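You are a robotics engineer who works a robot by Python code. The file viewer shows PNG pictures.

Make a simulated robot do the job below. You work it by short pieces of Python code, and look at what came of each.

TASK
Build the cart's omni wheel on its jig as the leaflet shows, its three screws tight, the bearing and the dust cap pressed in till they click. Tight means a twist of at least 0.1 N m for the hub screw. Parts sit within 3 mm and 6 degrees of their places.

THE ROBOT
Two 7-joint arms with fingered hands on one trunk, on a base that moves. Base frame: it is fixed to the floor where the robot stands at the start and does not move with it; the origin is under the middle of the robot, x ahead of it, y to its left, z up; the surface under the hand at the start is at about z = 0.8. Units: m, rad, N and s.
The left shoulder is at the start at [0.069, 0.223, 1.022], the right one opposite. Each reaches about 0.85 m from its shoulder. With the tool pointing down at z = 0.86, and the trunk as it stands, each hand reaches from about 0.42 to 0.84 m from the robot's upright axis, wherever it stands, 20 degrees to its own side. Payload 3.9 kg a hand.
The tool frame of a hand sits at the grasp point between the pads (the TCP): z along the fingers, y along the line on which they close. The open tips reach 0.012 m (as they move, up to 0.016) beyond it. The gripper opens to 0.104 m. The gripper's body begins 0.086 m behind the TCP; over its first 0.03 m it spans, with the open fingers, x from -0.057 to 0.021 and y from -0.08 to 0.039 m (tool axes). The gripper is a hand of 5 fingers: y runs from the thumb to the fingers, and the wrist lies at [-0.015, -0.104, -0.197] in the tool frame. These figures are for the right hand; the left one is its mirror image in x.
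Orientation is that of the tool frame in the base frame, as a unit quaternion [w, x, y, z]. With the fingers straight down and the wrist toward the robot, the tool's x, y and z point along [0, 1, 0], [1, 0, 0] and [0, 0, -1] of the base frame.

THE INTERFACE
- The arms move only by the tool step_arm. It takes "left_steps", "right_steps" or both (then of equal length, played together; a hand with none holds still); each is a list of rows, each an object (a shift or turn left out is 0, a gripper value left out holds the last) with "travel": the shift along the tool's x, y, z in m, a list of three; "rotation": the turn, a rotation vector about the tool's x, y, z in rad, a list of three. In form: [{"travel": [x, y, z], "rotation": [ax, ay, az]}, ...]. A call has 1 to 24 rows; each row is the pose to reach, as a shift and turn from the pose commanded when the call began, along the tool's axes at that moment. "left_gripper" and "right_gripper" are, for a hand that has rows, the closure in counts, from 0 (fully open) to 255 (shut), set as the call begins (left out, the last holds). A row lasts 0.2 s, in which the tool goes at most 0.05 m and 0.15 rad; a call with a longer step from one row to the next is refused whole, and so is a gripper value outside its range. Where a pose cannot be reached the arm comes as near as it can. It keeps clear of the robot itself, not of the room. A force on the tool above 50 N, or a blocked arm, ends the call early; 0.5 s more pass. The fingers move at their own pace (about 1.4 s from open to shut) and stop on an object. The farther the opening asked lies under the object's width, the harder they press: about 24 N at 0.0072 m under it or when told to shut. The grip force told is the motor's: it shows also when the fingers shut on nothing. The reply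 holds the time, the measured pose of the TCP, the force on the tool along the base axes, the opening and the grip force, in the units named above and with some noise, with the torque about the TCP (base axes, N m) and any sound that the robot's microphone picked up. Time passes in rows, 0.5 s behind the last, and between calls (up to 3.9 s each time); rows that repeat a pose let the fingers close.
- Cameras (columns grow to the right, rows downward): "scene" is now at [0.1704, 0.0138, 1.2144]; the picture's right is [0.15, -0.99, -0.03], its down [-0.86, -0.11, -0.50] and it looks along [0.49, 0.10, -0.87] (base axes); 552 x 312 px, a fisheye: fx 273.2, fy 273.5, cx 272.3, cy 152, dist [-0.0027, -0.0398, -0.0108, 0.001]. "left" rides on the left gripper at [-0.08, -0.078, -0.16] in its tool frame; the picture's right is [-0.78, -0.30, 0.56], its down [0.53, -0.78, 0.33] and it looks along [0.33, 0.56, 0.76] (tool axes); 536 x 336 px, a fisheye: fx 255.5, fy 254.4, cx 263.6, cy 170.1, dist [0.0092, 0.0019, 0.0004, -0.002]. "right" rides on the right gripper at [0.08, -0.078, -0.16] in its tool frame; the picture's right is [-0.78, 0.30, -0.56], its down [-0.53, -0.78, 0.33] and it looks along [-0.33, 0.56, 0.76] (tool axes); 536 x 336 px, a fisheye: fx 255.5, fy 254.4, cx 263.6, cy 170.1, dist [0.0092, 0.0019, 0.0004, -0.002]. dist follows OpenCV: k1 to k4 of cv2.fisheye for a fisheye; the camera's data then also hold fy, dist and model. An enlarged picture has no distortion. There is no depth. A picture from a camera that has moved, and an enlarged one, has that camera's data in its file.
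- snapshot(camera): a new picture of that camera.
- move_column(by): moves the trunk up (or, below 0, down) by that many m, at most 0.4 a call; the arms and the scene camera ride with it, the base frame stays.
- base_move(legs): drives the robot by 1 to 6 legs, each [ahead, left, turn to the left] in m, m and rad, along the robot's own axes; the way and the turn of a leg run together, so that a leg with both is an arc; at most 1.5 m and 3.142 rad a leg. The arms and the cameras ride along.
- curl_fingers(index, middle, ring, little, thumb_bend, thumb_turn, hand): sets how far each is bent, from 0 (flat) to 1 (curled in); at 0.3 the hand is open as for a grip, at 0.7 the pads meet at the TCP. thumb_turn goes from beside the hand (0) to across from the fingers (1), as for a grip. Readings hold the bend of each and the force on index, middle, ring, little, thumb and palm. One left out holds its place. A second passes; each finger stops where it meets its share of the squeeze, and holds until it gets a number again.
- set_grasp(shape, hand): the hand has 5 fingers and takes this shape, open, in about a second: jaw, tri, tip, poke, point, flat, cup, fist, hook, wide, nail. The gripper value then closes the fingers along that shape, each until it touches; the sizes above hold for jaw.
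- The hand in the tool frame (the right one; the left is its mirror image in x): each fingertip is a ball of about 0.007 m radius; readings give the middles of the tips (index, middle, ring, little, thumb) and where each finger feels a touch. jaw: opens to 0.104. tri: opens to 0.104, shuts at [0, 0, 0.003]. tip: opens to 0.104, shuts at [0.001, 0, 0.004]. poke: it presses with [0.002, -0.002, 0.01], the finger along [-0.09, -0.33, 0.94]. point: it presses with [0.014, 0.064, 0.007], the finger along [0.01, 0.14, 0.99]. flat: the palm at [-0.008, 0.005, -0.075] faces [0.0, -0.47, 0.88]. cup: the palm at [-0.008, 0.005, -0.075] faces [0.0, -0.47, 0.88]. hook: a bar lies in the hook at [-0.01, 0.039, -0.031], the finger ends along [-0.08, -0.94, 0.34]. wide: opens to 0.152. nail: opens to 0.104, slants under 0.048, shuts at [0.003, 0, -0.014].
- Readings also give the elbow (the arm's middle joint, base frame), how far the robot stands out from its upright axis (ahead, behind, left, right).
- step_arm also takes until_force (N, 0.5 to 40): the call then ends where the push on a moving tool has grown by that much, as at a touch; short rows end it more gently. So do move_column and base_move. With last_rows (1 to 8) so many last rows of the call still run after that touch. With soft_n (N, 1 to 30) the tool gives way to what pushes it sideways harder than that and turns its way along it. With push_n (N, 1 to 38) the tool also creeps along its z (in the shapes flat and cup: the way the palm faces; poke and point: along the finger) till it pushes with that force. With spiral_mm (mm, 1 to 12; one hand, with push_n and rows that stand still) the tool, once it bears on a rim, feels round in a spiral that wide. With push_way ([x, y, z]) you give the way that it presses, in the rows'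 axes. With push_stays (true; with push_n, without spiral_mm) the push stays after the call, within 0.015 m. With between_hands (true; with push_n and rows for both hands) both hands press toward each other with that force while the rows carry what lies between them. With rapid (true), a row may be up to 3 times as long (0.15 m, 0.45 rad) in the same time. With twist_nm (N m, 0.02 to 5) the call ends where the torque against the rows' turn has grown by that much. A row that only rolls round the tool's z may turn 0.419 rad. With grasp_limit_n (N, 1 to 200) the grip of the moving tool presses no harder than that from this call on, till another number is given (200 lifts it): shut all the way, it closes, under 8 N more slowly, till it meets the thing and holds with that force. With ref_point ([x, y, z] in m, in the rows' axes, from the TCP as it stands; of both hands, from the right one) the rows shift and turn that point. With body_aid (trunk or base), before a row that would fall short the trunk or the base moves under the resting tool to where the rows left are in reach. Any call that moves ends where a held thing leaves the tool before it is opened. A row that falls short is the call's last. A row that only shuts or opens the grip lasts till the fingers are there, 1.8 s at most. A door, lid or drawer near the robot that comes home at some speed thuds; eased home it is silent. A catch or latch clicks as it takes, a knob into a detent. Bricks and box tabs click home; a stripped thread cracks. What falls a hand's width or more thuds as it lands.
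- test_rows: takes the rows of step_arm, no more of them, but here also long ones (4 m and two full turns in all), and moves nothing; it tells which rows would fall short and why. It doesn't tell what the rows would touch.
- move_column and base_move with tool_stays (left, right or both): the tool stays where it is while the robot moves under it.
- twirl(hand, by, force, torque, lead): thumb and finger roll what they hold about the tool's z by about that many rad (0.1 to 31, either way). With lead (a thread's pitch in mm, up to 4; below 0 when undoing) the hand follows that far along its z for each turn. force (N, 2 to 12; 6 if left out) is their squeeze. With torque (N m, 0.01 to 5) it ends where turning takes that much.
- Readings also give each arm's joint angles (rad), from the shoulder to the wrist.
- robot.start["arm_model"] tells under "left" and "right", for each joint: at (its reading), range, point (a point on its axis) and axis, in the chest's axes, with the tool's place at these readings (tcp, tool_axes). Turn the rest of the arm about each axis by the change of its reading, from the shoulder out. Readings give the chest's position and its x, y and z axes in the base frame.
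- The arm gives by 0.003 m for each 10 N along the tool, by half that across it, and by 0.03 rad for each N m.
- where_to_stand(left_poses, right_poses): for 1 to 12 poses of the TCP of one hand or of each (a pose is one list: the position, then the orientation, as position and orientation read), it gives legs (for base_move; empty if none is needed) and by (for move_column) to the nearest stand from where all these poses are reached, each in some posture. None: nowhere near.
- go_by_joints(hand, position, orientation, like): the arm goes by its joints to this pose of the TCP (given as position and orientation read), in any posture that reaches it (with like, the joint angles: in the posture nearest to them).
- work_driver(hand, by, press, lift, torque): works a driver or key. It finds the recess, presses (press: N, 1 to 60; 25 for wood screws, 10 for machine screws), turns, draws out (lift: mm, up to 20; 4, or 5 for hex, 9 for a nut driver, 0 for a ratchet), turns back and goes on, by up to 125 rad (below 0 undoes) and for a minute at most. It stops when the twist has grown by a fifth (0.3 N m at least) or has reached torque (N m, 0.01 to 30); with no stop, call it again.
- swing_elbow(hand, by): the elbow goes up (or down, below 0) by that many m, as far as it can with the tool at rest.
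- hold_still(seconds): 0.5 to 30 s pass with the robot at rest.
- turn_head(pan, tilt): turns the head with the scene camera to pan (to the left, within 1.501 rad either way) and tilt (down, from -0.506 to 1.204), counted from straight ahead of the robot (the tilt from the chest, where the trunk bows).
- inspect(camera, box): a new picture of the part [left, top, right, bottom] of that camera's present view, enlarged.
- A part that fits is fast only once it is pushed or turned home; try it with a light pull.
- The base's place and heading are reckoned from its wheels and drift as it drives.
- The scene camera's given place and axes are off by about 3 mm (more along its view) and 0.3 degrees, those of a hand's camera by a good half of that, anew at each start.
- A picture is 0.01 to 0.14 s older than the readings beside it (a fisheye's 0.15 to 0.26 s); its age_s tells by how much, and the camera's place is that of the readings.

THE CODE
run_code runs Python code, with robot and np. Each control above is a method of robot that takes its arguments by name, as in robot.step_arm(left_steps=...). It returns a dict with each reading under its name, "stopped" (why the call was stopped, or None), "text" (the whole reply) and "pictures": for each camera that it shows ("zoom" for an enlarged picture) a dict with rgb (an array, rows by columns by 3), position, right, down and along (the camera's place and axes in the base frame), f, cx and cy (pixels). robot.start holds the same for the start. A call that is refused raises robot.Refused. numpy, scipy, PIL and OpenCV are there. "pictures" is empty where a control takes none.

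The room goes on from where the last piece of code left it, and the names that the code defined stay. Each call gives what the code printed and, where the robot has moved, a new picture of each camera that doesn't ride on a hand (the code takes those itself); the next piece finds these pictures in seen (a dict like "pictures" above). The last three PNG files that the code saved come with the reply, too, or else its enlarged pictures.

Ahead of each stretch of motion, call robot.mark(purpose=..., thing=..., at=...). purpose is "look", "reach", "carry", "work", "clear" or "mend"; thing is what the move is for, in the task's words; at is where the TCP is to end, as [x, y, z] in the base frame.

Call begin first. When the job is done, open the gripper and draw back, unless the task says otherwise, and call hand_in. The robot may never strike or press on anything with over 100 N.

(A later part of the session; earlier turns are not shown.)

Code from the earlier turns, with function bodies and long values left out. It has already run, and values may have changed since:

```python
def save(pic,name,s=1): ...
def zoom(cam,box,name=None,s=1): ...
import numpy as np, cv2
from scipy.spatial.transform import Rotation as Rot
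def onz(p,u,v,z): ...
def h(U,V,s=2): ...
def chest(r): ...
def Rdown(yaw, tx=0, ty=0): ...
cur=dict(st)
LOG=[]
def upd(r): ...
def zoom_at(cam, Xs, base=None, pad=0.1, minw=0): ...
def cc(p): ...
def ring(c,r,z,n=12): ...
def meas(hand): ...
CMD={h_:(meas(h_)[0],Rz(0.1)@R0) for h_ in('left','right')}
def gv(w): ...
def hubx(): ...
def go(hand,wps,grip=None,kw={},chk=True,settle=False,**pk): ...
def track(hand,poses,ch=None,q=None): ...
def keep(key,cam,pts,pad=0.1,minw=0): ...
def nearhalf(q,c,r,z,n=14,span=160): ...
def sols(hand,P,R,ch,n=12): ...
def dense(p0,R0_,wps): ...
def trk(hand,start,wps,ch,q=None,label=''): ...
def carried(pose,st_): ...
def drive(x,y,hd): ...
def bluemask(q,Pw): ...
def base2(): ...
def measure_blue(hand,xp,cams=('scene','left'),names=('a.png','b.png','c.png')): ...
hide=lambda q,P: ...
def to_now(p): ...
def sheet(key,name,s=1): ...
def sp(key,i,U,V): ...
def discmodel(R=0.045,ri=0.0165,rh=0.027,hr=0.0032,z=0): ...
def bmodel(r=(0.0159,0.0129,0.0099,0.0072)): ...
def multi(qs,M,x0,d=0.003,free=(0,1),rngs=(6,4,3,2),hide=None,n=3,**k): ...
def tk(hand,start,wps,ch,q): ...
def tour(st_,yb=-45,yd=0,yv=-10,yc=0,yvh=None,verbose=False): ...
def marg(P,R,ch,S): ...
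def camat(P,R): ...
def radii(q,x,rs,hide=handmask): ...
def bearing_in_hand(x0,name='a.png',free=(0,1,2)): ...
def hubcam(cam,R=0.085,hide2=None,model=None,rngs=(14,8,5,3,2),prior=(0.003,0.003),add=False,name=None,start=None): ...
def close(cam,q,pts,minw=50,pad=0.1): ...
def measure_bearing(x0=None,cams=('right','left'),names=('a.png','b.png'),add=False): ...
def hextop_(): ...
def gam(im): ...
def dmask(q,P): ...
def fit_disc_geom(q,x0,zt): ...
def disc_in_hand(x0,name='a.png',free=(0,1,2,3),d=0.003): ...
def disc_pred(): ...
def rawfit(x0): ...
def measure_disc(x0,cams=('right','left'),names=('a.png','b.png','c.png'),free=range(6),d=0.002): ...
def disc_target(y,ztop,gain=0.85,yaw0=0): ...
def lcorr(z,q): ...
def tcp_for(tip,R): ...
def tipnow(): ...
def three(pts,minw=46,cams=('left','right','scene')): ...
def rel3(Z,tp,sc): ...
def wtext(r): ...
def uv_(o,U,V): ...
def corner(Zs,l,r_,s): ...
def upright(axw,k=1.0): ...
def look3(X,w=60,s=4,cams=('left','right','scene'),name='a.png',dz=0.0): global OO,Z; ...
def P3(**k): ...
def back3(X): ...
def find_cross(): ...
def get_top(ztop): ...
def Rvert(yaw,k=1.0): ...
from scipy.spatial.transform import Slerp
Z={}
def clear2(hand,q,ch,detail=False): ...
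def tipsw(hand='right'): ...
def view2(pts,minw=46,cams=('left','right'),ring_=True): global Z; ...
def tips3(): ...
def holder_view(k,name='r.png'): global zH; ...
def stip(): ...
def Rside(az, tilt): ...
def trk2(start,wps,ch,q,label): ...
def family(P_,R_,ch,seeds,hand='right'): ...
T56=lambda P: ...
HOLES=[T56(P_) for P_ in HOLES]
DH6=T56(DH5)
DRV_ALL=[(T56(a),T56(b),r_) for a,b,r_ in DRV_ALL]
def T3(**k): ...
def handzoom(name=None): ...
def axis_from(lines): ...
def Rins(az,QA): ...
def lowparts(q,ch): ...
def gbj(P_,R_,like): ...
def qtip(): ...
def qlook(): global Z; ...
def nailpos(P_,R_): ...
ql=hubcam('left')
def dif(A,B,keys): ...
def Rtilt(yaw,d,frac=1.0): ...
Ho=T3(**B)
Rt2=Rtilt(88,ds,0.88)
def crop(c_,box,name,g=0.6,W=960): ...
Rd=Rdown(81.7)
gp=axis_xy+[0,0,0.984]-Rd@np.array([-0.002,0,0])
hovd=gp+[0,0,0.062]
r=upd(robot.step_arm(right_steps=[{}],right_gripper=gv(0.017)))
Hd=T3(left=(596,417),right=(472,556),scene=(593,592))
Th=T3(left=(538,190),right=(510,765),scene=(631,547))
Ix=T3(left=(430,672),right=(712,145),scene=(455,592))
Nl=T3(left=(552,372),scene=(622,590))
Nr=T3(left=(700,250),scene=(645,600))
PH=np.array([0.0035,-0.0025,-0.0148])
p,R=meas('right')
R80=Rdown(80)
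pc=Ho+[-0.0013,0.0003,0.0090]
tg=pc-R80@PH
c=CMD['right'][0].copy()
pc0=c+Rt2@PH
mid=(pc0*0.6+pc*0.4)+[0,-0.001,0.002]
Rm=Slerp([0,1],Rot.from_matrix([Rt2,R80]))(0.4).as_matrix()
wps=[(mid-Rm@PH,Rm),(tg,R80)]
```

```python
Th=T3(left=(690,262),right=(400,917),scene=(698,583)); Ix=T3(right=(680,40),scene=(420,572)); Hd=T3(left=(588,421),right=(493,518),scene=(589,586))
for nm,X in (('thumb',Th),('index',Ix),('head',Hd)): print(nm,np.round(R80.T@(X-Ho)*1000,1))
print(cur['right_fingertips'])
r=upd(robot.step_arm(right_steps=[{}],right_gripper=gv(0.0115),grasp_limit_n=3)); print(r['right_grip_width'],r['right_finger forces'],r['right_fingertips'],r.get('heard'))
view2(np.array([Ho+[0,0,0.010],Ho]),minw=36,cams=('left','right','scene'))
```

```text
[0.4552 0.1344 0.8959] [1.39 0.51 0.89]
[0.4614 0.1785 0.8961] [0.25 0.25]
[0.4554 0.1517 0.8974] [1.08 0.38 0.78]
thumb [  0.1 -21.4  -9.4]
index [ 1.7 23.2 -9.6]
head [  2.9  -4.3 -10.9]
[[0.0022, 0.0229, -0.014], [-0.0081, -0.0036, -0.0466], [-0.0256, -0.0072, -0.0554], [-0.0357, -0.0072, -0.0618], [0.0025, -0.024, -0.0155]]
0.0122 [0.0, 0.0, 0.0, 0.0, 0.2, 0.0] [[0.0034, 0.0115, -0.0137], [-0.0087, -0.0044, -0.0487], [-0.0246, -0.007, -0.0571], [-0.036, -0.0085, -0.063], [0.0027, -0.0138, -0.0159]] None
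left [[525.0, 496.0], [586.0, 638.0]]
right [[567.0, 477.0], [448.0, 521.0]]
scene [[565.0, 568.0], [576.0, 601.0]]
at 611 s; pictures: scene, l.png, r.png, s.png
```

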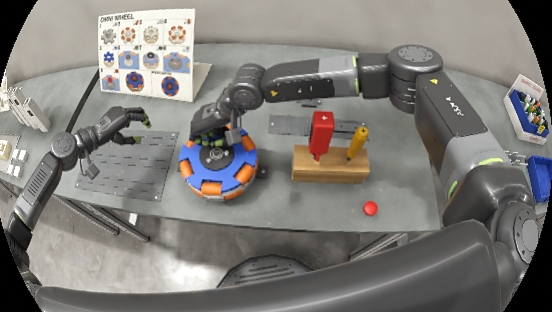

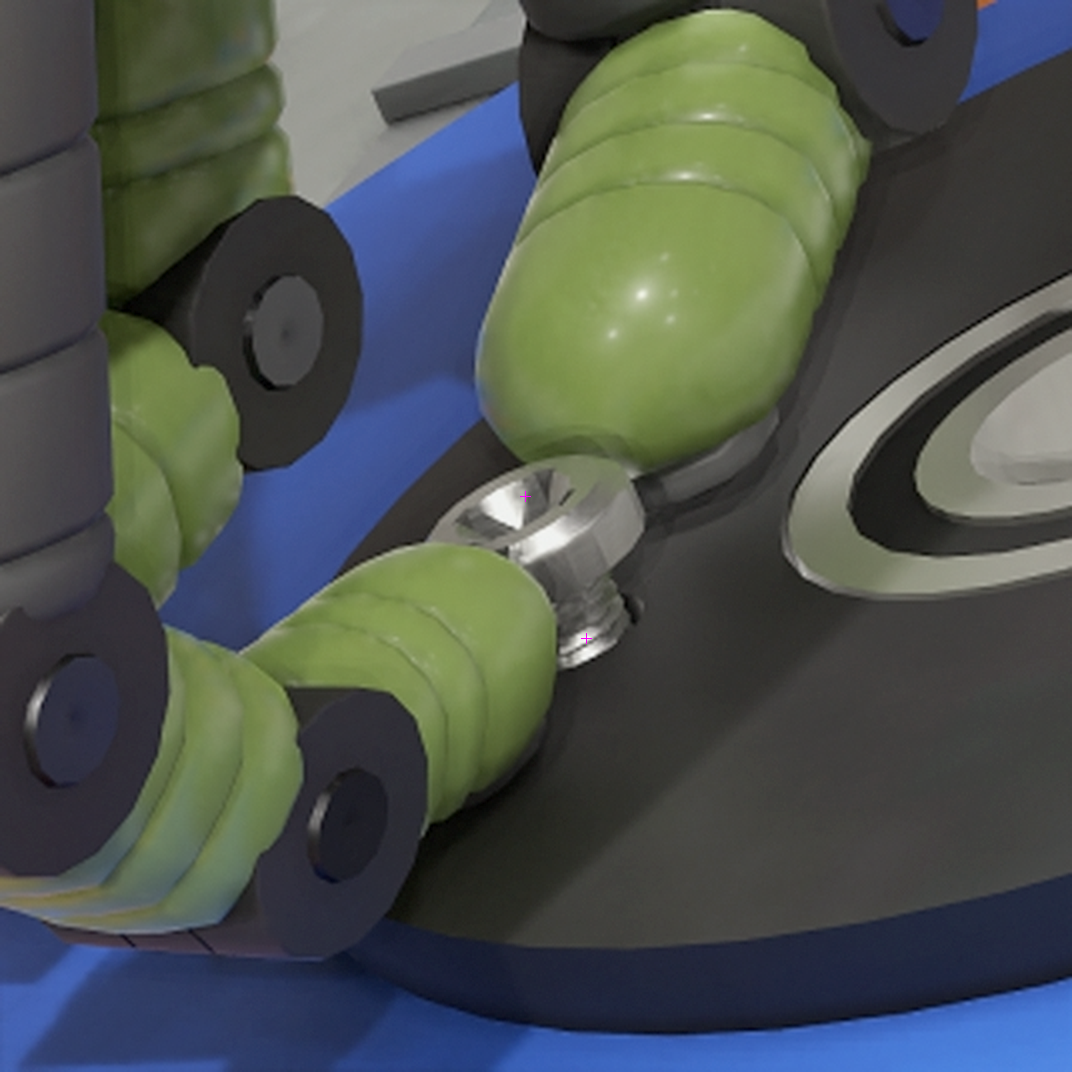

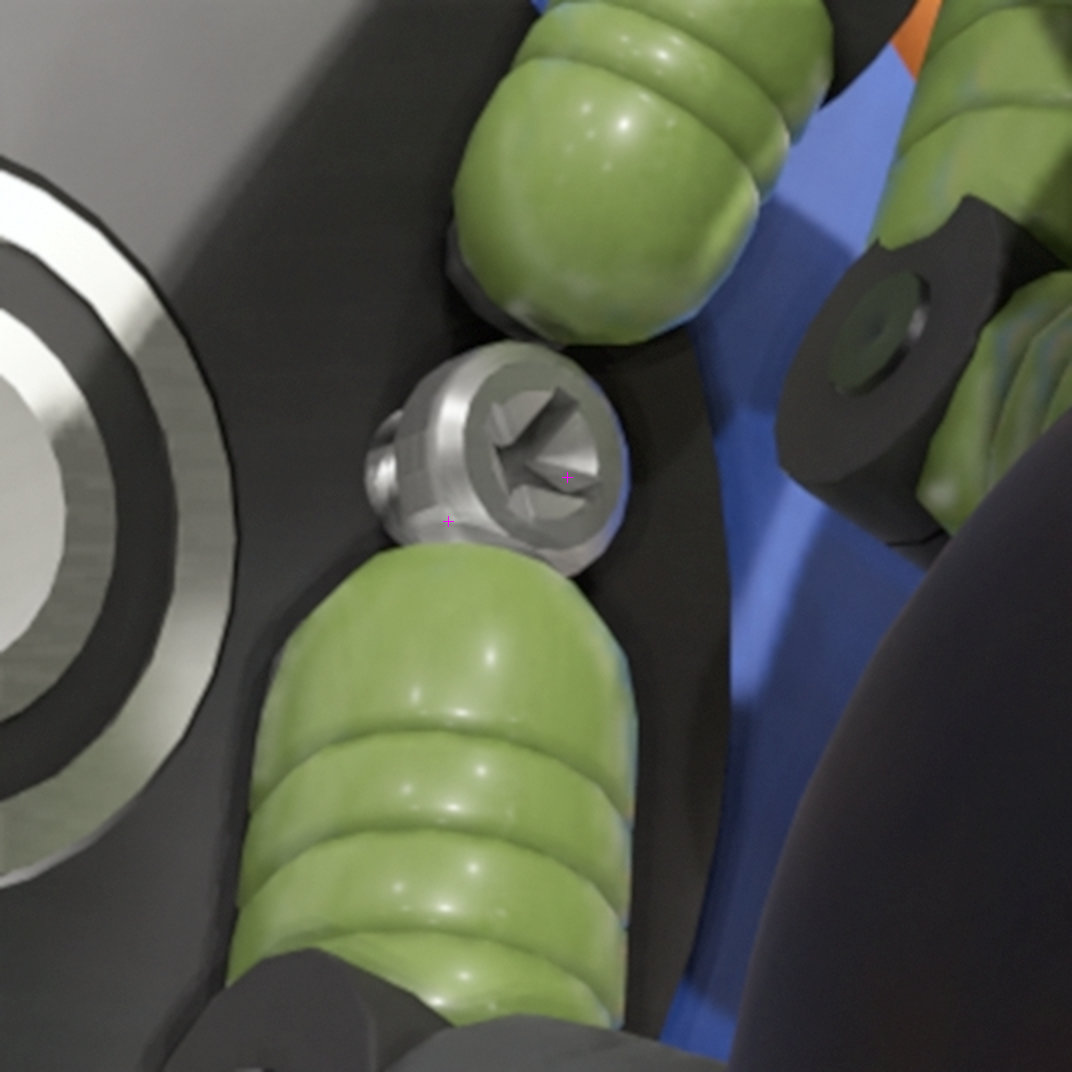

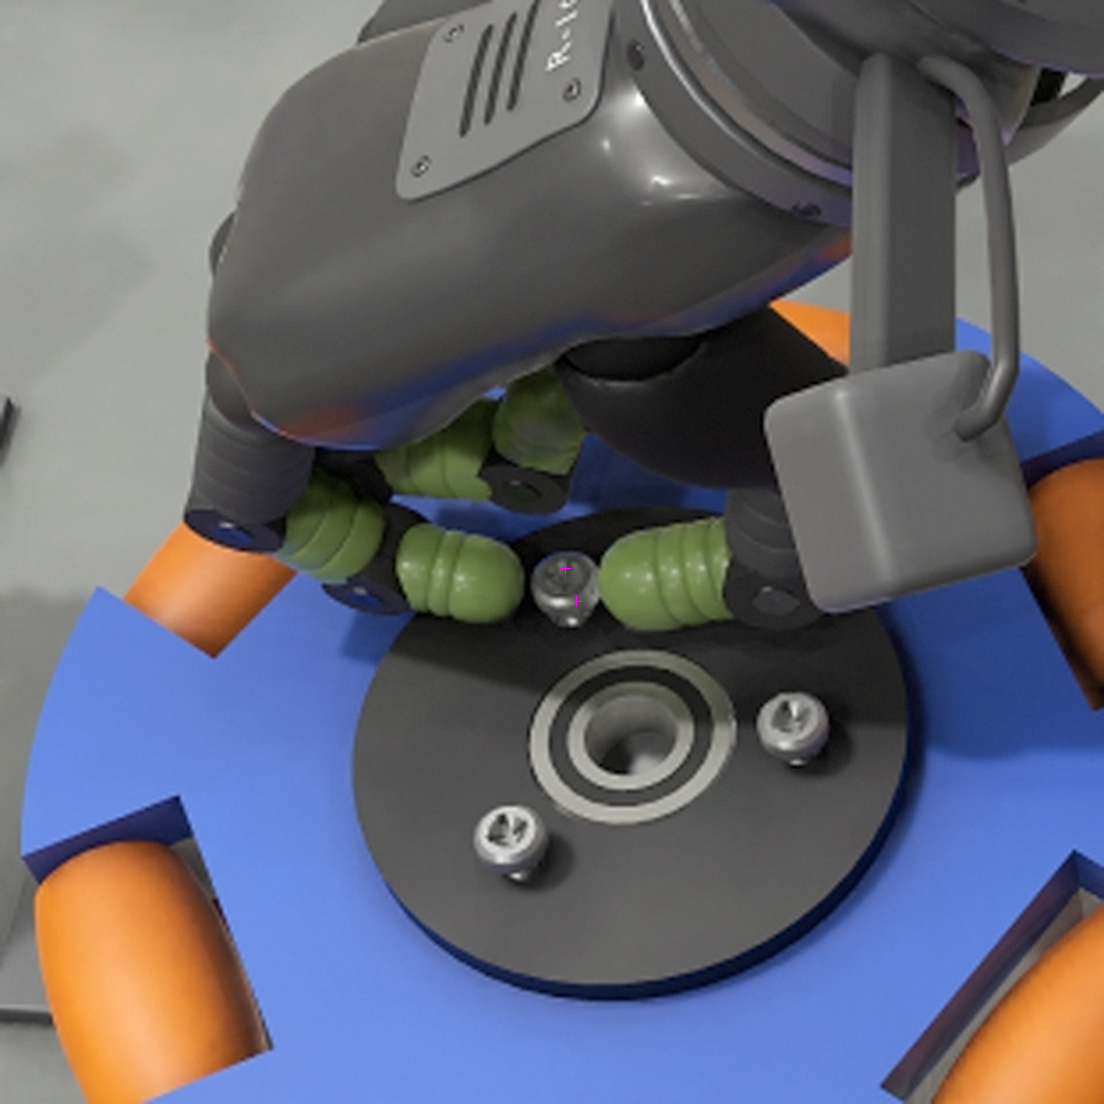

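```python
Hd=T3(left=(523,503),right=(543,452),scene=(565,578)); print(np.round((Hd-Ho)*1000,1))
c=CMD['right'][0].copy()
wps=[(c+[0,0,0.035],R80,0.015),(np.array([0.435,0.06,1.02]),Rdown(92)),(hovd+[0.005,0.03,0.016],Rdown(86),0.03),(hovd,Rd)]
ch=chest(cur); q=np.array(cur['right_joint angles'])
out=track('right',dense(*CMD['right'],wps),ch,q)
print([ (round(clear2('right',o[0],ch,True)[0]*1000),clear2('right',o[0],ch,True)[1]) for o in out[::max(1,len(out)//14)]], min(o[2] for o in out), np.round(out[-1][0],2))
```

```text
[0.4581 0.156  0.8961] [0.92 0.44 0.8 ]
[-0.9  0.6  9.6]
[(21, 'fore'), (38, 'fore'), (54, 'fore'), (72, 'fore'), (91, 'fore'), (87, 'palm'), (68, 'fing'), (45, 'fing'), (25, 'fing'), (10, 'fing'), (0, 'fing'), (-17, 'fing')] 0.04999999999999982 [ 1.18  1.14 -1.16  2.1  -1.4   1.11  2.66]
at 611 s; pictures: none, as the robot has not moved
```

```python
q=out[-1][0]; DRV=DRV_ALL[1:]
q=trk2((hovd,Rd),[(gp,Rd)],ch,q,'down')
q=trk2((gp,Rd),[(gp+[0,0,0.1],Rd)],ch,q,'lift')
s0=(gp+[0,0,0.1],Rd); Rh=Rdown(110)
for k in (2,1,0):
    P_=HOLES[k]+[0,0,0.010+0.179+0.01]
    q=trk2(s0,[(P_,Rh),(P_-[0,0,0.02],Rh),(P_,Rh)],ch,q,'h%d'%k); s0=(P_,Rh)
DRV=DRV_ALL
robot.mark(purpose='clear',thing='third screw',at=[float(v) for v in c+[0,0,0.035]])
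r=upd(robot.step_arm(right_steps=[{}],right_gripper=gv(0.022))); print(r['right_grip_width'],r['right_finger forces'])
robot.mark(purpose='reach',thing='electric driver',at=[float(v) for v in hovd])
r=go('right',wps,chk=False,vmax=0.042,start_slow=0.006,end_slow=0.008,acc=0.011)
print(r['stopped'],r['right_joint angles'],r['right_elbow'])
r=upd(robot.set_grasp(shape='tri',hand='right')); print(r['right_grip_width'],r['right_fingertips'])
z=zoom_at('left',ring(hubx(),0.04,0.89),pad=0.01); save(z,'l.png',2)
view2(np.vstack([tips3(),[0.4036,-0.0945,1.026]]),minw=46,cams=('right','scene'))
```

```text
down       err 0.0000 marg 0.36 clear 27 fing [ 1.06  1.13 -1.23  2.07 -1.5   0.98  2.6 ] [ 0.22 -0.44  1.19]
   lift       err 0.0000 marg 0.30 clear 36 fing [ 1.25  1.13 -1.12  2.1  -1.34  1.18  2.7 ] [ 0.23 -0.44  1.22]
   h2         err 0.0000 marg 0.30 clear 106 fing [ 1.38  0.38 -1.23  1.61 -1.35  1.32  2.48] [ 0.37 -0.24  1.21]
   h1         err 0.0000 marg 0.57 clear 156 fore [ 1.4   0.25 -1.24  1.39 -1.36  1.34  2.4 ] [ 0.38 -0.2   1.21]
   h0         err 0.0000 marg 0.45 clear 154 fore [ 1.39  0.27 -1.26  1.58 -1.39  1.29  2.55] [ 0.38 -0.21  1.21]
0.0226 [0.0, 0.0, 0.1, 0.1, 0.0, 0.0]
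right t 614.8 pos [ 0.4006 -0.0957  1.043 ] err [-1.  -1.5 -3. ] [4. 2. 1.] F [0.7, 1.3, -0.2] w 0.0226 ff [0.0, 0.0, 0.1, 0.0, 0.0, 0.1] 
None [1.436, 1.173, -1.484, 2.105, -1.337, 0.981, 2.634] [0.2226, -0.4472, 1.2447]
0.0931 [[0.0071, 0.0555, 0.004], [-0.0086, 0.0523, 0.0041], [-0.0252, -0.0068, -0.0546], [-0.0374, -0.0076, -0.0622], [0.0011, -0.0574, 0.0017]]
right [[628.0, 43.0], [713.0, 127.0], [348.0, 973.0], [503.0, 465.0]]
scene [[115.0, 660.0], [137.0, 564.0], [1008.0, 636.0], [518.0, 672.0]]
at 620 s; pictures: scene, l.png, r.png, s.png
```

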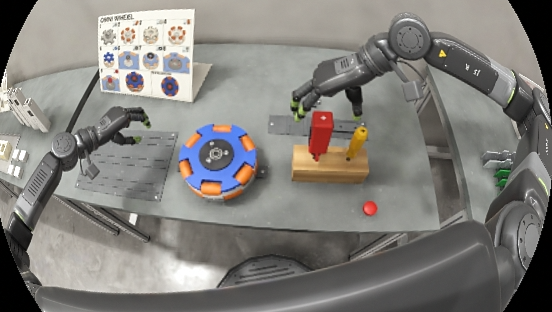

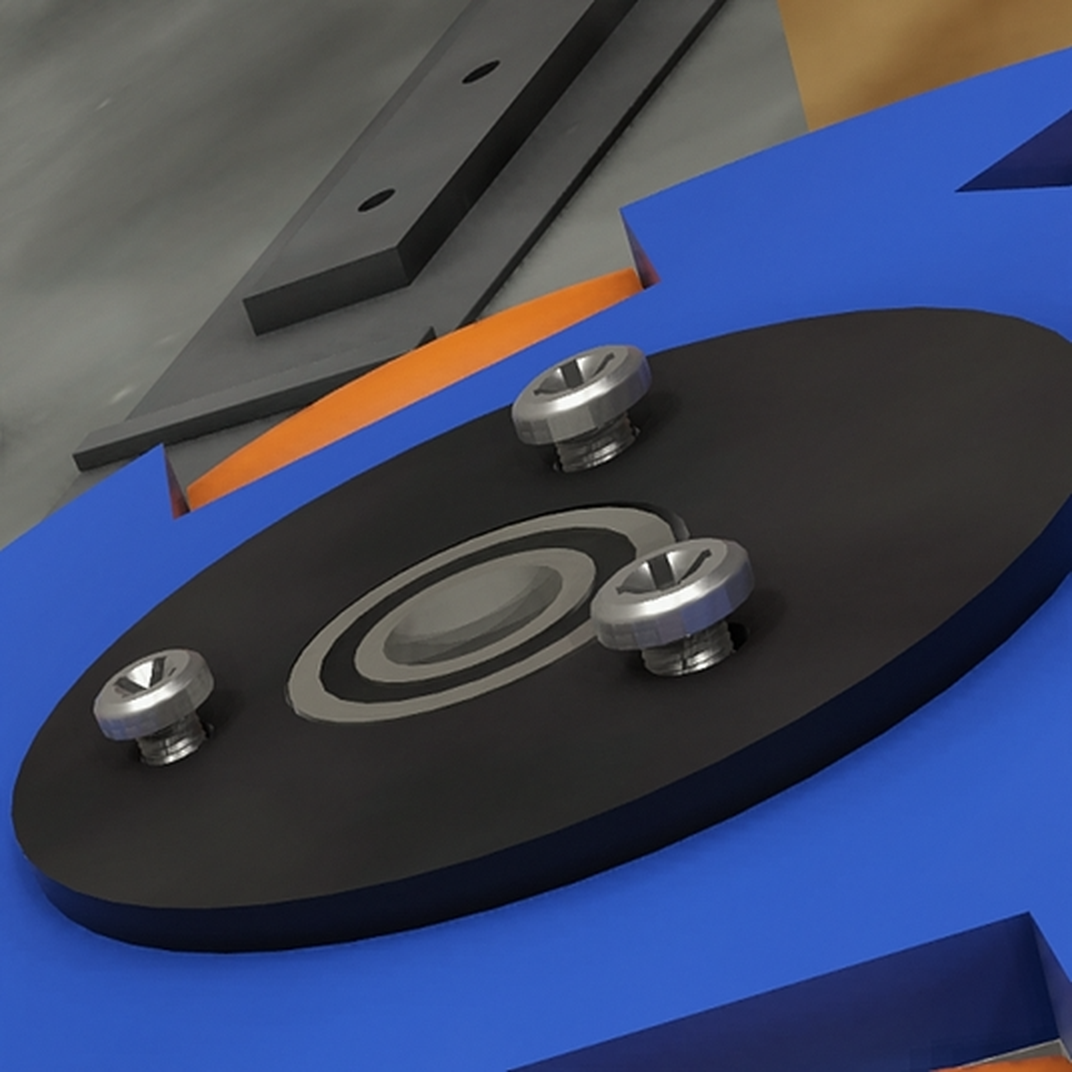

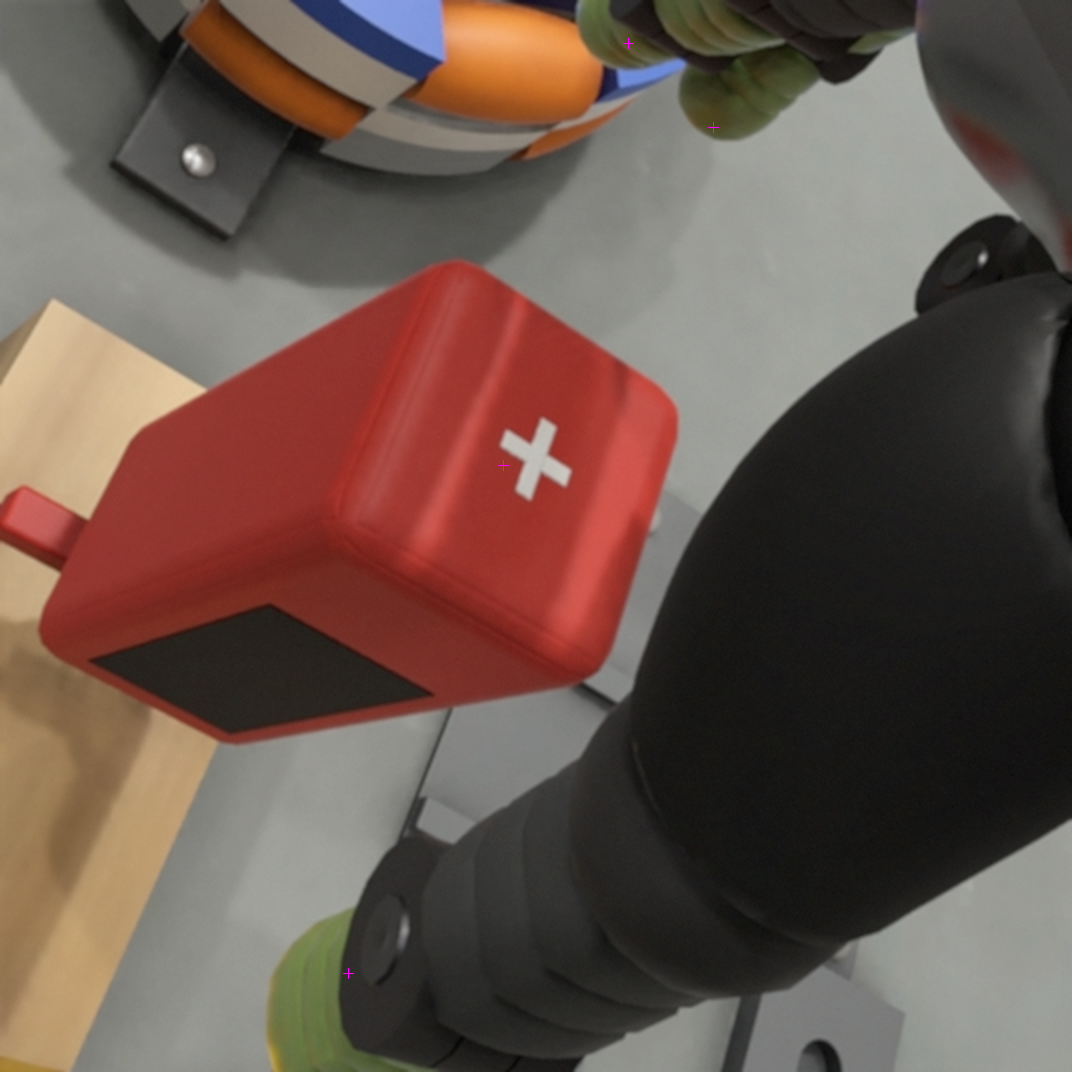

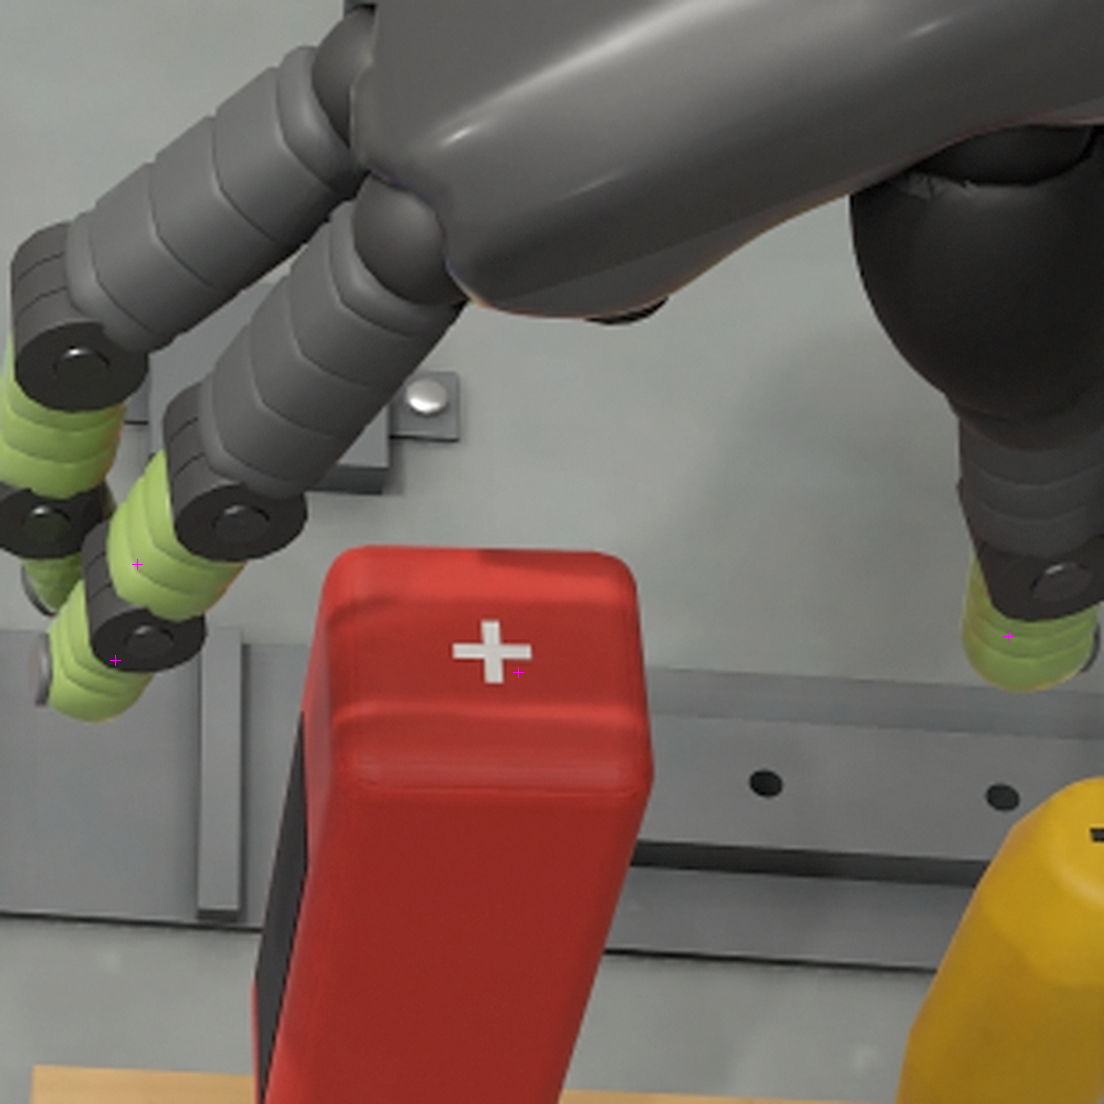

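```python
Tc=T3(right=(536,459),scene=(492,651))
p,R=meas('right'); print('top in tool',np.round(R.T@(Tc-p)*1000,1), 'cmd-meas',np.round((CMD['right'][0]-p)*1000,1))
q=Z['right']
for zt in (1.024,1.026,1.028):
    X=np.array(onz(q,*h(536,459),zt)).ravel(); Y=np.array(onz(Z['scene'],*h(492,651),zt)).ravel(); print(zt,np.round(X,4),np.round(Y,4))
def azs(q,a,b,z):
    A=np.array(onz(q,*h(*a),z)).ravel(); B=np.array(onz(q,*h(*b),z)).ravel(); return np.degrees(np.arctan2(*(B-A)[[1,0]])),np.linalg.norm(B-A)
print(azs(q,(523,497),(549,421),1.026),azs(q,(503,438),(568,478),1.026),azs(Z['scene'],(531,652),(454,650),1.026))
# black panel corners on the thumb side: top edge and bottom edge
print(azs(q,(270,604),(434,694),1.0),azs(q,(90,661),(230,734),0.92))
z=zoom_at('left',np.array([DH6+[0,0,0.0],DH6+[0,0,0.16]]),pad=0.02); Z['left']=lcorr(z,ql); save(z,'l.png',2)
z=zoom_at('scene',np.array([DH6+[0,0,0.0],DH6+[0,0,0.16]]),pad=0.02); Z['scene']=cc(z); save(z,'s.png',2)
```

```text
[ 0.4081 -0.092   1.0254] [0.18 0.18]
top in tool [-6.9  4.7 17.5] cmd-meas [1.  1.5 3.1]
1.024 [ 0.409  -0.0914  1.024 ] [ 0.4088 -0.0924  1.024 ]
1.026 [ 0.4079 -0.0922  1.026 ] [ 0.4074 -0.0918  1.026 ]
1.028 [ 0.4068 -0.093   1.028 ] [ 0.4059 -0.0911  1.028 ]
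(np.float64(82.3756097461678), np.float64(0.010419306963206544)) (np.float64(-9.140913877254873), np.float64(0.01008641677147637)) (np.float64(81.65478038376146), np.float64(0.010045959584618853))
(np.float64(-9.262403528917286), np.float64(0.02511928878362573)) (np.float64(-9.522294421585741), np.float64(0.026660975106149426))
at 624 s; pictures: l.png, s.png
```

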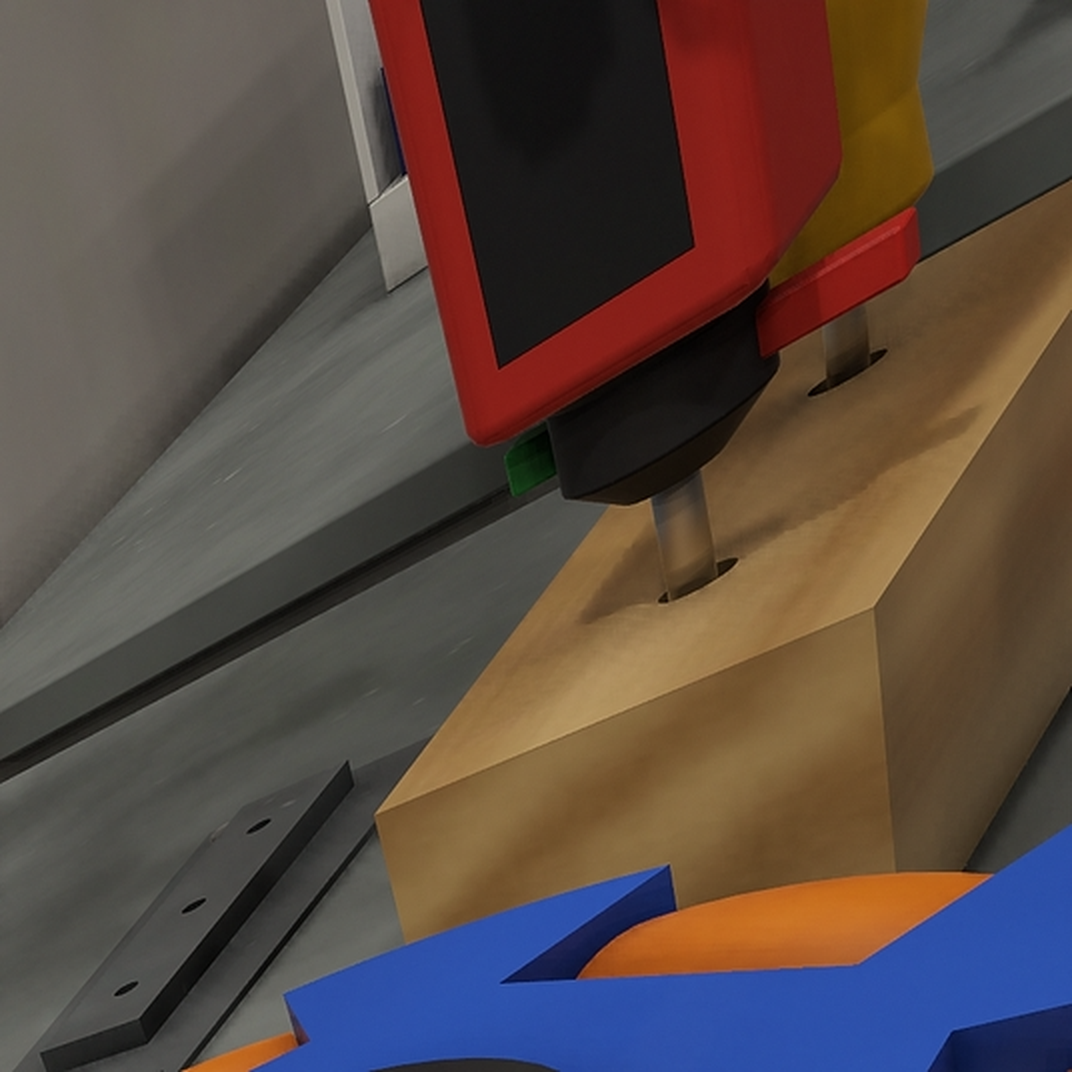

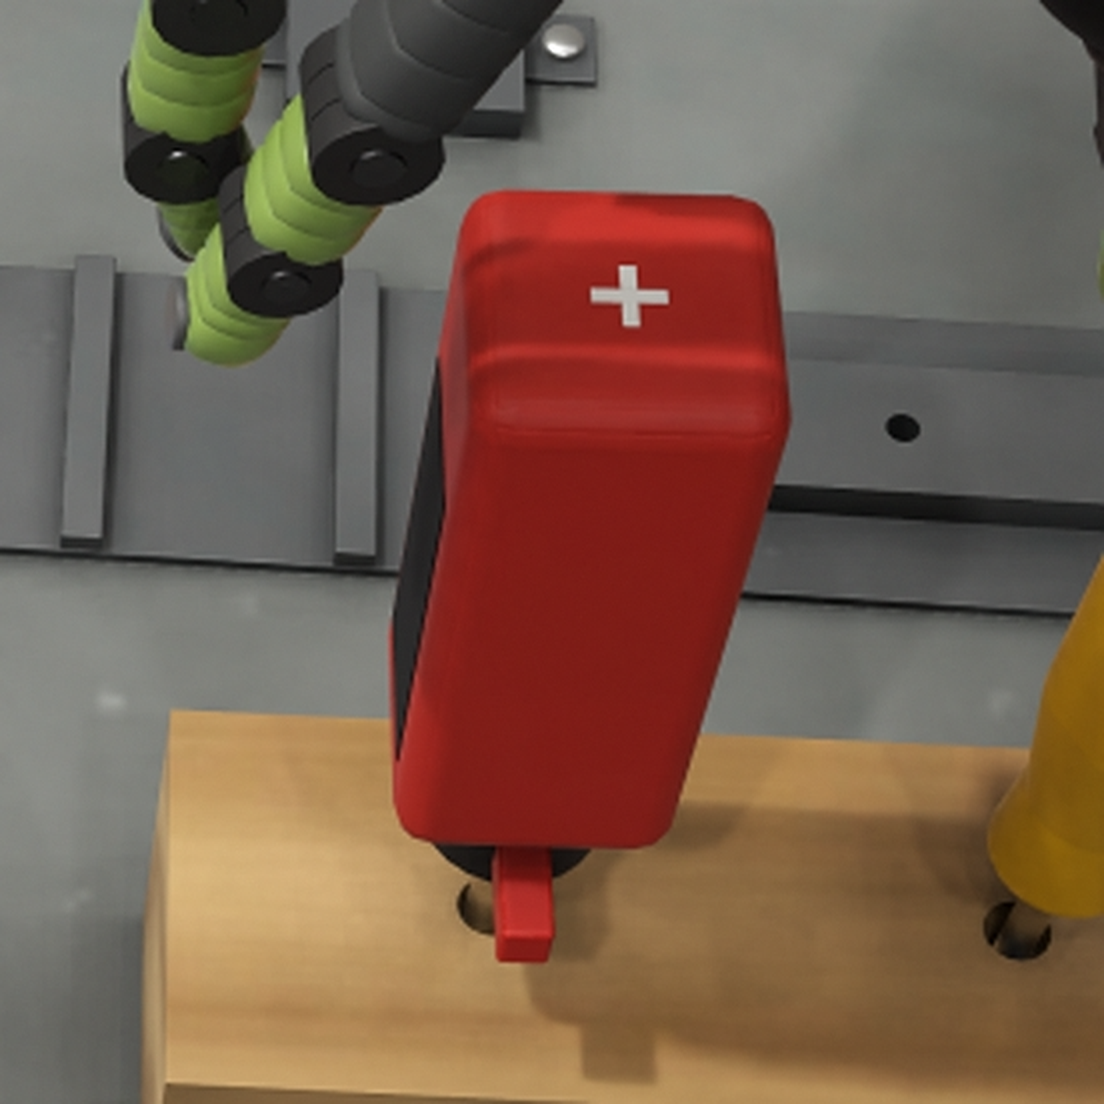

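```python
axd=np.array([-0.0205,-0.008,-1.0]); axd/=np.linalg.norm(axd)
Rg=Rot.from_rotvec(np.cross([0,0,-1.],axd)).as_matrix()@Rdown(81.5)
gp=Tc+axd*0.042-Rg@np.array([-0.001,0,0])
print(gp, Rg[:,2])
robot.mark(purpose='reach',thing='electric driver',at=[float(v) for v in gp])
r=go('right',[(gp-axd*0.04,Rg,0.01),(gp,Rg)],grip=gv(0.058),chk=False,settle=True,vmax=0.02,start_slow=0.008,end_slow=0.006,kw=dict(grasp_limit_n=200))
print(r['stopped'],r['right_finger forces'],r['right_fingertips'],r['right_joint angles'])
view2(np.vstack([tips3(),Tc]),minw=46,cams=('right','scene'))
```

```text
[ 0.4062 -0.0922  0.9834] [-0.0205 -0.008  -0.9998]
right t 626.5 pos [ 0.4061 -0.0923  0.9828] err [-0.1 -0.1 -0.6] [ 1. -4.  4.] F [0.2, 0.3, -0.3] w 0.0575 ff [0.0, 0.0, 0.0, 0.1, 0.0, 0.0] 
None [0.0, 0.0, 0.0, 0.1, 0.0, 0.0] [[0.0095, 0.036, 0.0042], [-0.0073, 0.0357, 0.0035], [-0.0246, -0.0064, -0.0573], [-0.0374, -0.0076, -0.0622], [-0.0002, -0.0369, 0.0024]] [1.318, 1.126, -1.539, 2.04, -1.421, 0.883, 2.585]
right [[419.0, 33.0], [583.0, 141.0], [217.0, 976.0], [801.0, 336.0]]
scene [[312.0, 734.0], [311.0, 634.0], [833.0, 681.0], [617.0, 467.0]]
at 627 s; pictures: scene, r.png, s.png
```

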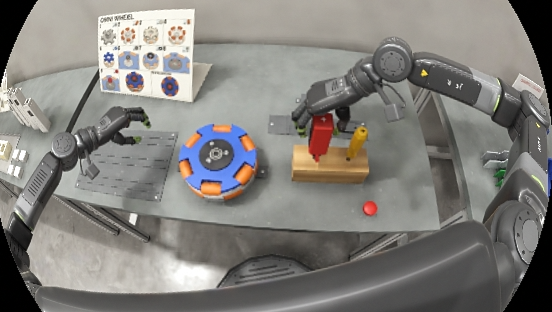

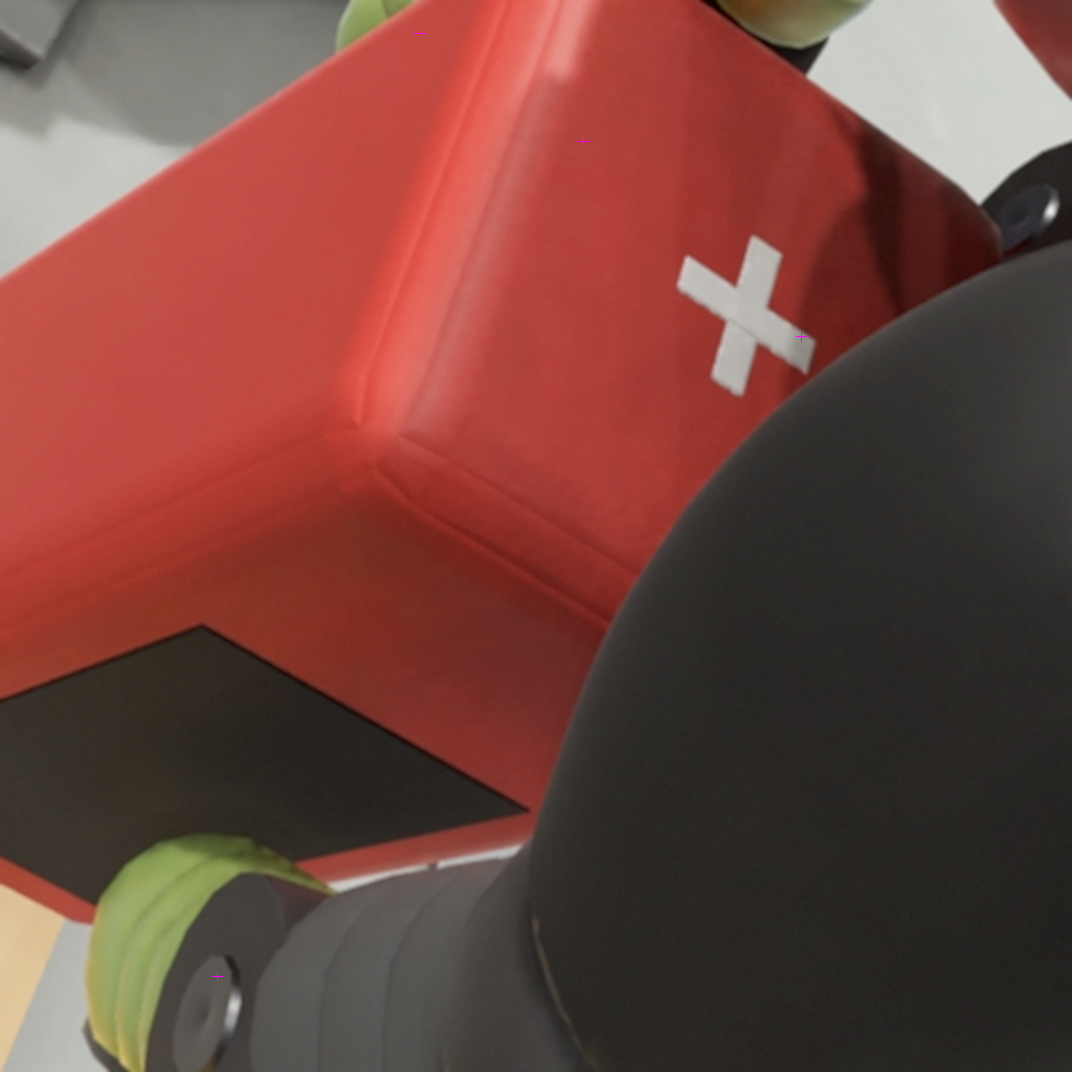

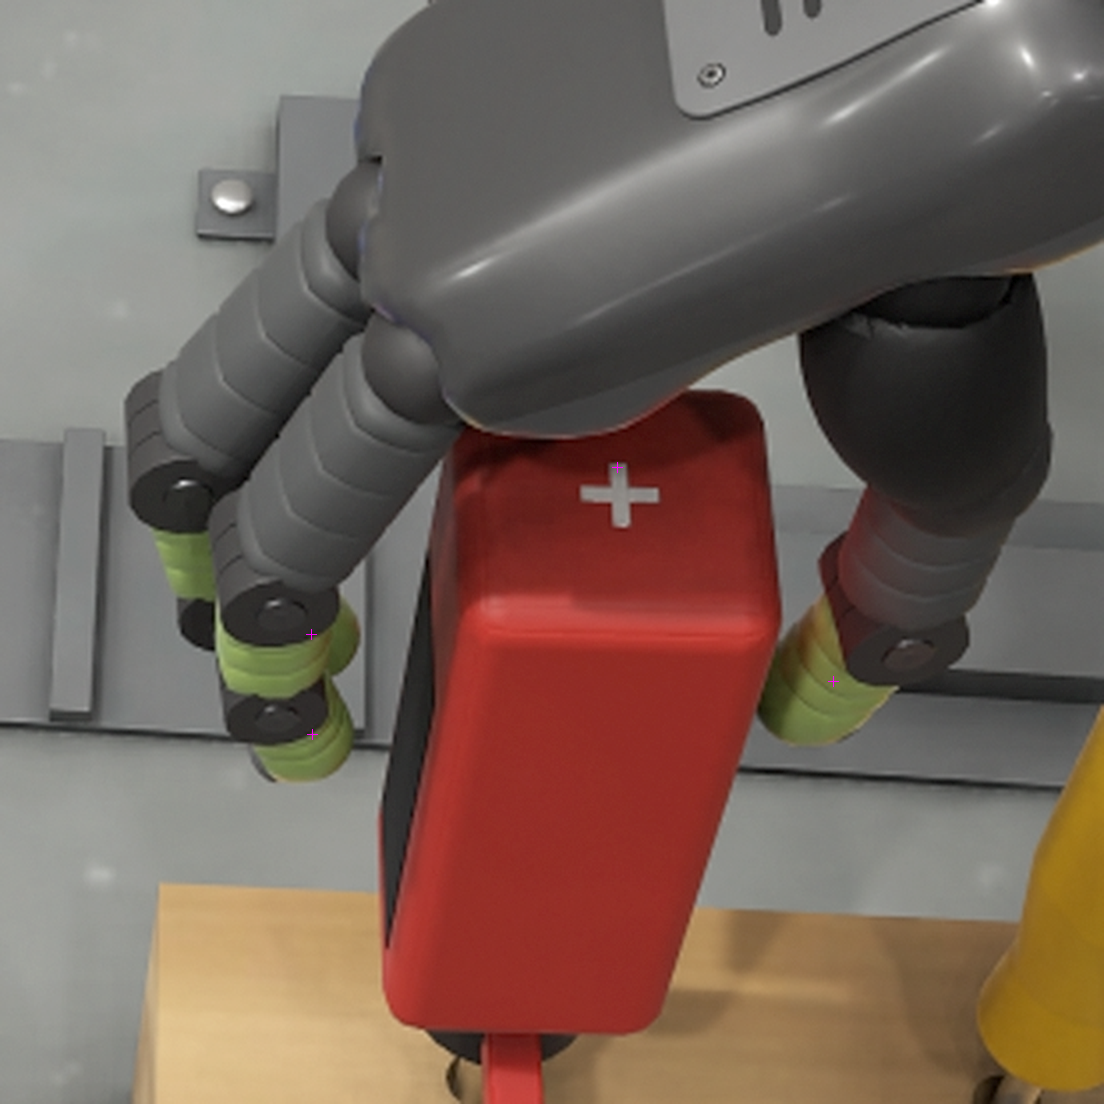

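```python
Tc2=T3(right=(747,316),scene=(619,495)); p,R=meas('right'); print('top in tool',np.round(R.T@(Tc2-p)*1000,1))
q=Z['right']
for zt in (1.024,1.026,1.028):
    X=np.array(onz(q,*h(747,316),zt)).ravel(); Y=np.array(onz(Z['scene'],*h(619,495),zt)).ravel(); print(zt,np.round(X,4),np.round(Y,4))
print([ (round(l['clock'],1),l['chest position']) for l in LOG[-5:]])
Ix=T3(right=(385,45),scene=(303,735)); print('index',np.round(R.T@(Ix-p)*1000,1))
Th=T3(right=(200,945),scene=(808,696)); print('thumb',np.round(R.T@(Th-p)*1000,1))
z=zoom_at('scene',np.array([DH6+[0,0,0.0],DH6+[0,0,0.16]]),pad=0.02); Z['scene']=cc(z); save(z,'s.png',2)
```

```text
[ 0.4046 -0.0917  1.0242] [0.15 0.15]
top in tool [  2.2  -0.  -41.4]
1.024 [ 0.4049 -0.0916  1.024 ] [ 0.4045 -0.0918  1.024 ]
1.026 [ 0.4035 -0.0927  1.026 ] [ 0.4031 -0.0911  1.026 ]
1.028 [ 0.4021 -0.0938  1.028 ] [ 0.4016 -0.0905  1.028 ]
[(610.9, [-0.0016, 0.0565, 1.2603]), (611.5, [-0.0016, 0.0566, 1.2603]), (614.8, [-0.0025, 0.0543, 1.2619]), (615.7, [-0.0024, 0.0544, 1.2619]), (626.5, [-0.0024, 0.0544, 1.2619])]
[ 0.4024 -0.0549  0.9749] [1.45 1.45]
index [ 8.9 36.6  7.7]
[ 0.4017 -0.1264  0.9762] [0.12 0.12]
thumb [ -0.6 -34.3   6.9]
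at 627 s; pictures: s.png
```

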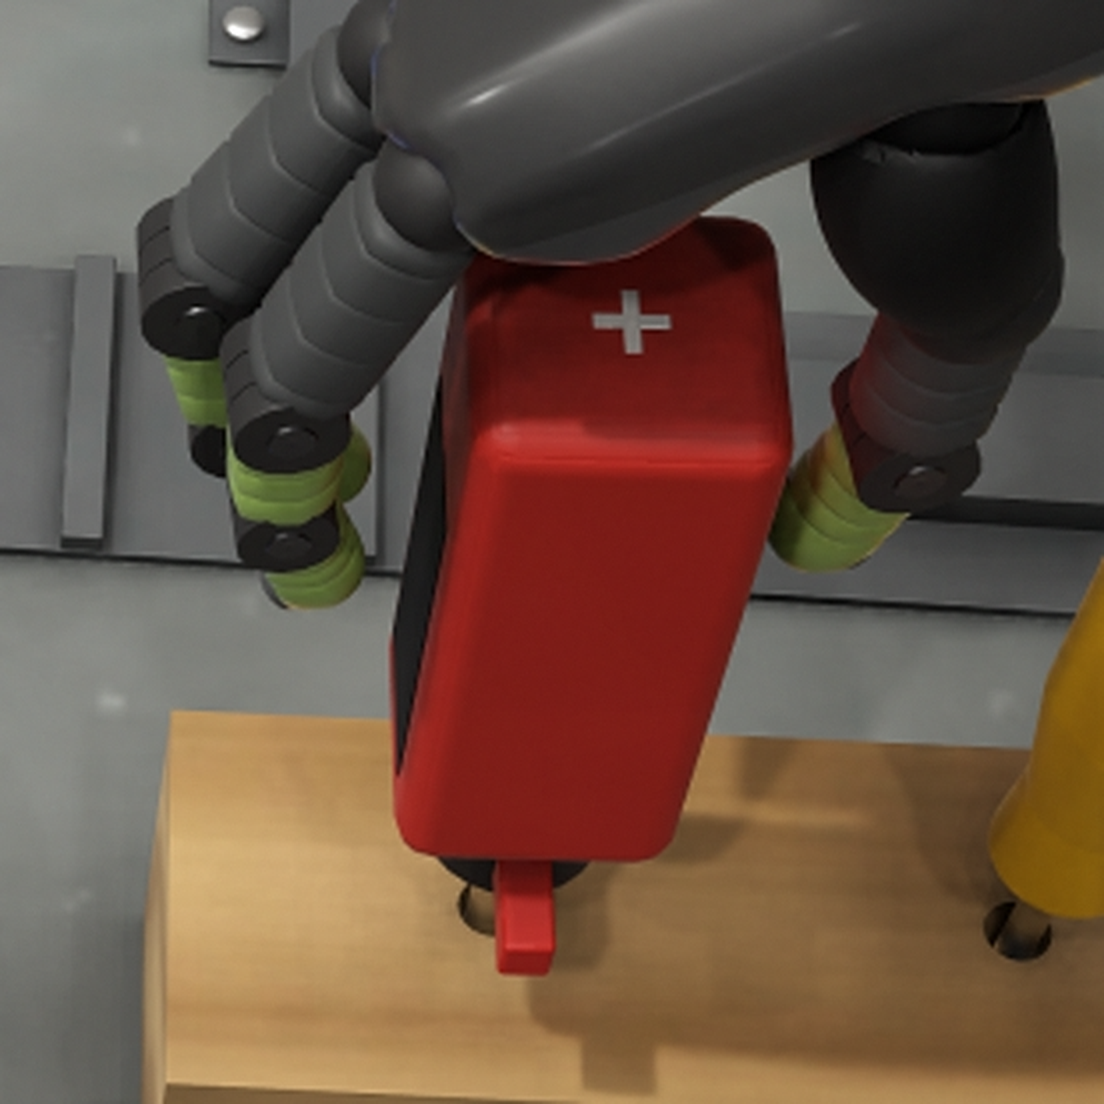

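```python
r=upd(robot.step_arm(right_steps=[{}],right_gripper=255,grasp_limit_n=200)); print(r['right_grip_width'],r['right_finger_force'],r['right_finger forces'],r['right_touch'],r['right_ft_force'],r['right_torque'])
c=CMD['right'][0].copy()
DRV=DRV_ALL[1:]
Rh=Rdown(110)
TIP=np.array([-0.002,0.0,0.179])
hv=HOLES[2]+[-0.001,-0.0007,0.0096+0.016]-Rh@TIP
wps=[(c+[0,0,0.1],Rg,0.02),(hv+[0,-0.05,0.015],Rdown(103)),(hv,Rh)]
print(hv)
trk2(CMD['right'],wps,chest(cur),np.array(cur['right_joint angles']),'to screw')
hz=zoom('right',[200,130,340,270]); save(hz,'a.png',2)
```

```text
0.0359 23.4 [5.7, 5.3, 0.0, 0.0, 10.8, 0.0] [[0.0085, 0.0202, 0.0033], [-0.0082, 0.0205, 0.0037], None, None, [-0.0005, -0.0221, 0.0026]] [-0.3, 0.0, -0.8] [0.05, -0.03, 0.04]
[0.4268 0.1192 1.0909]
   to screw   err 0.0000 marg 0.32 clear 41 fing [ 1.53  0.42 -1.43  1.61 -1.2   1.18  2.44] [ 0.37 -0.26  1.25]
at 628 s; pictures: scene, a.png
```

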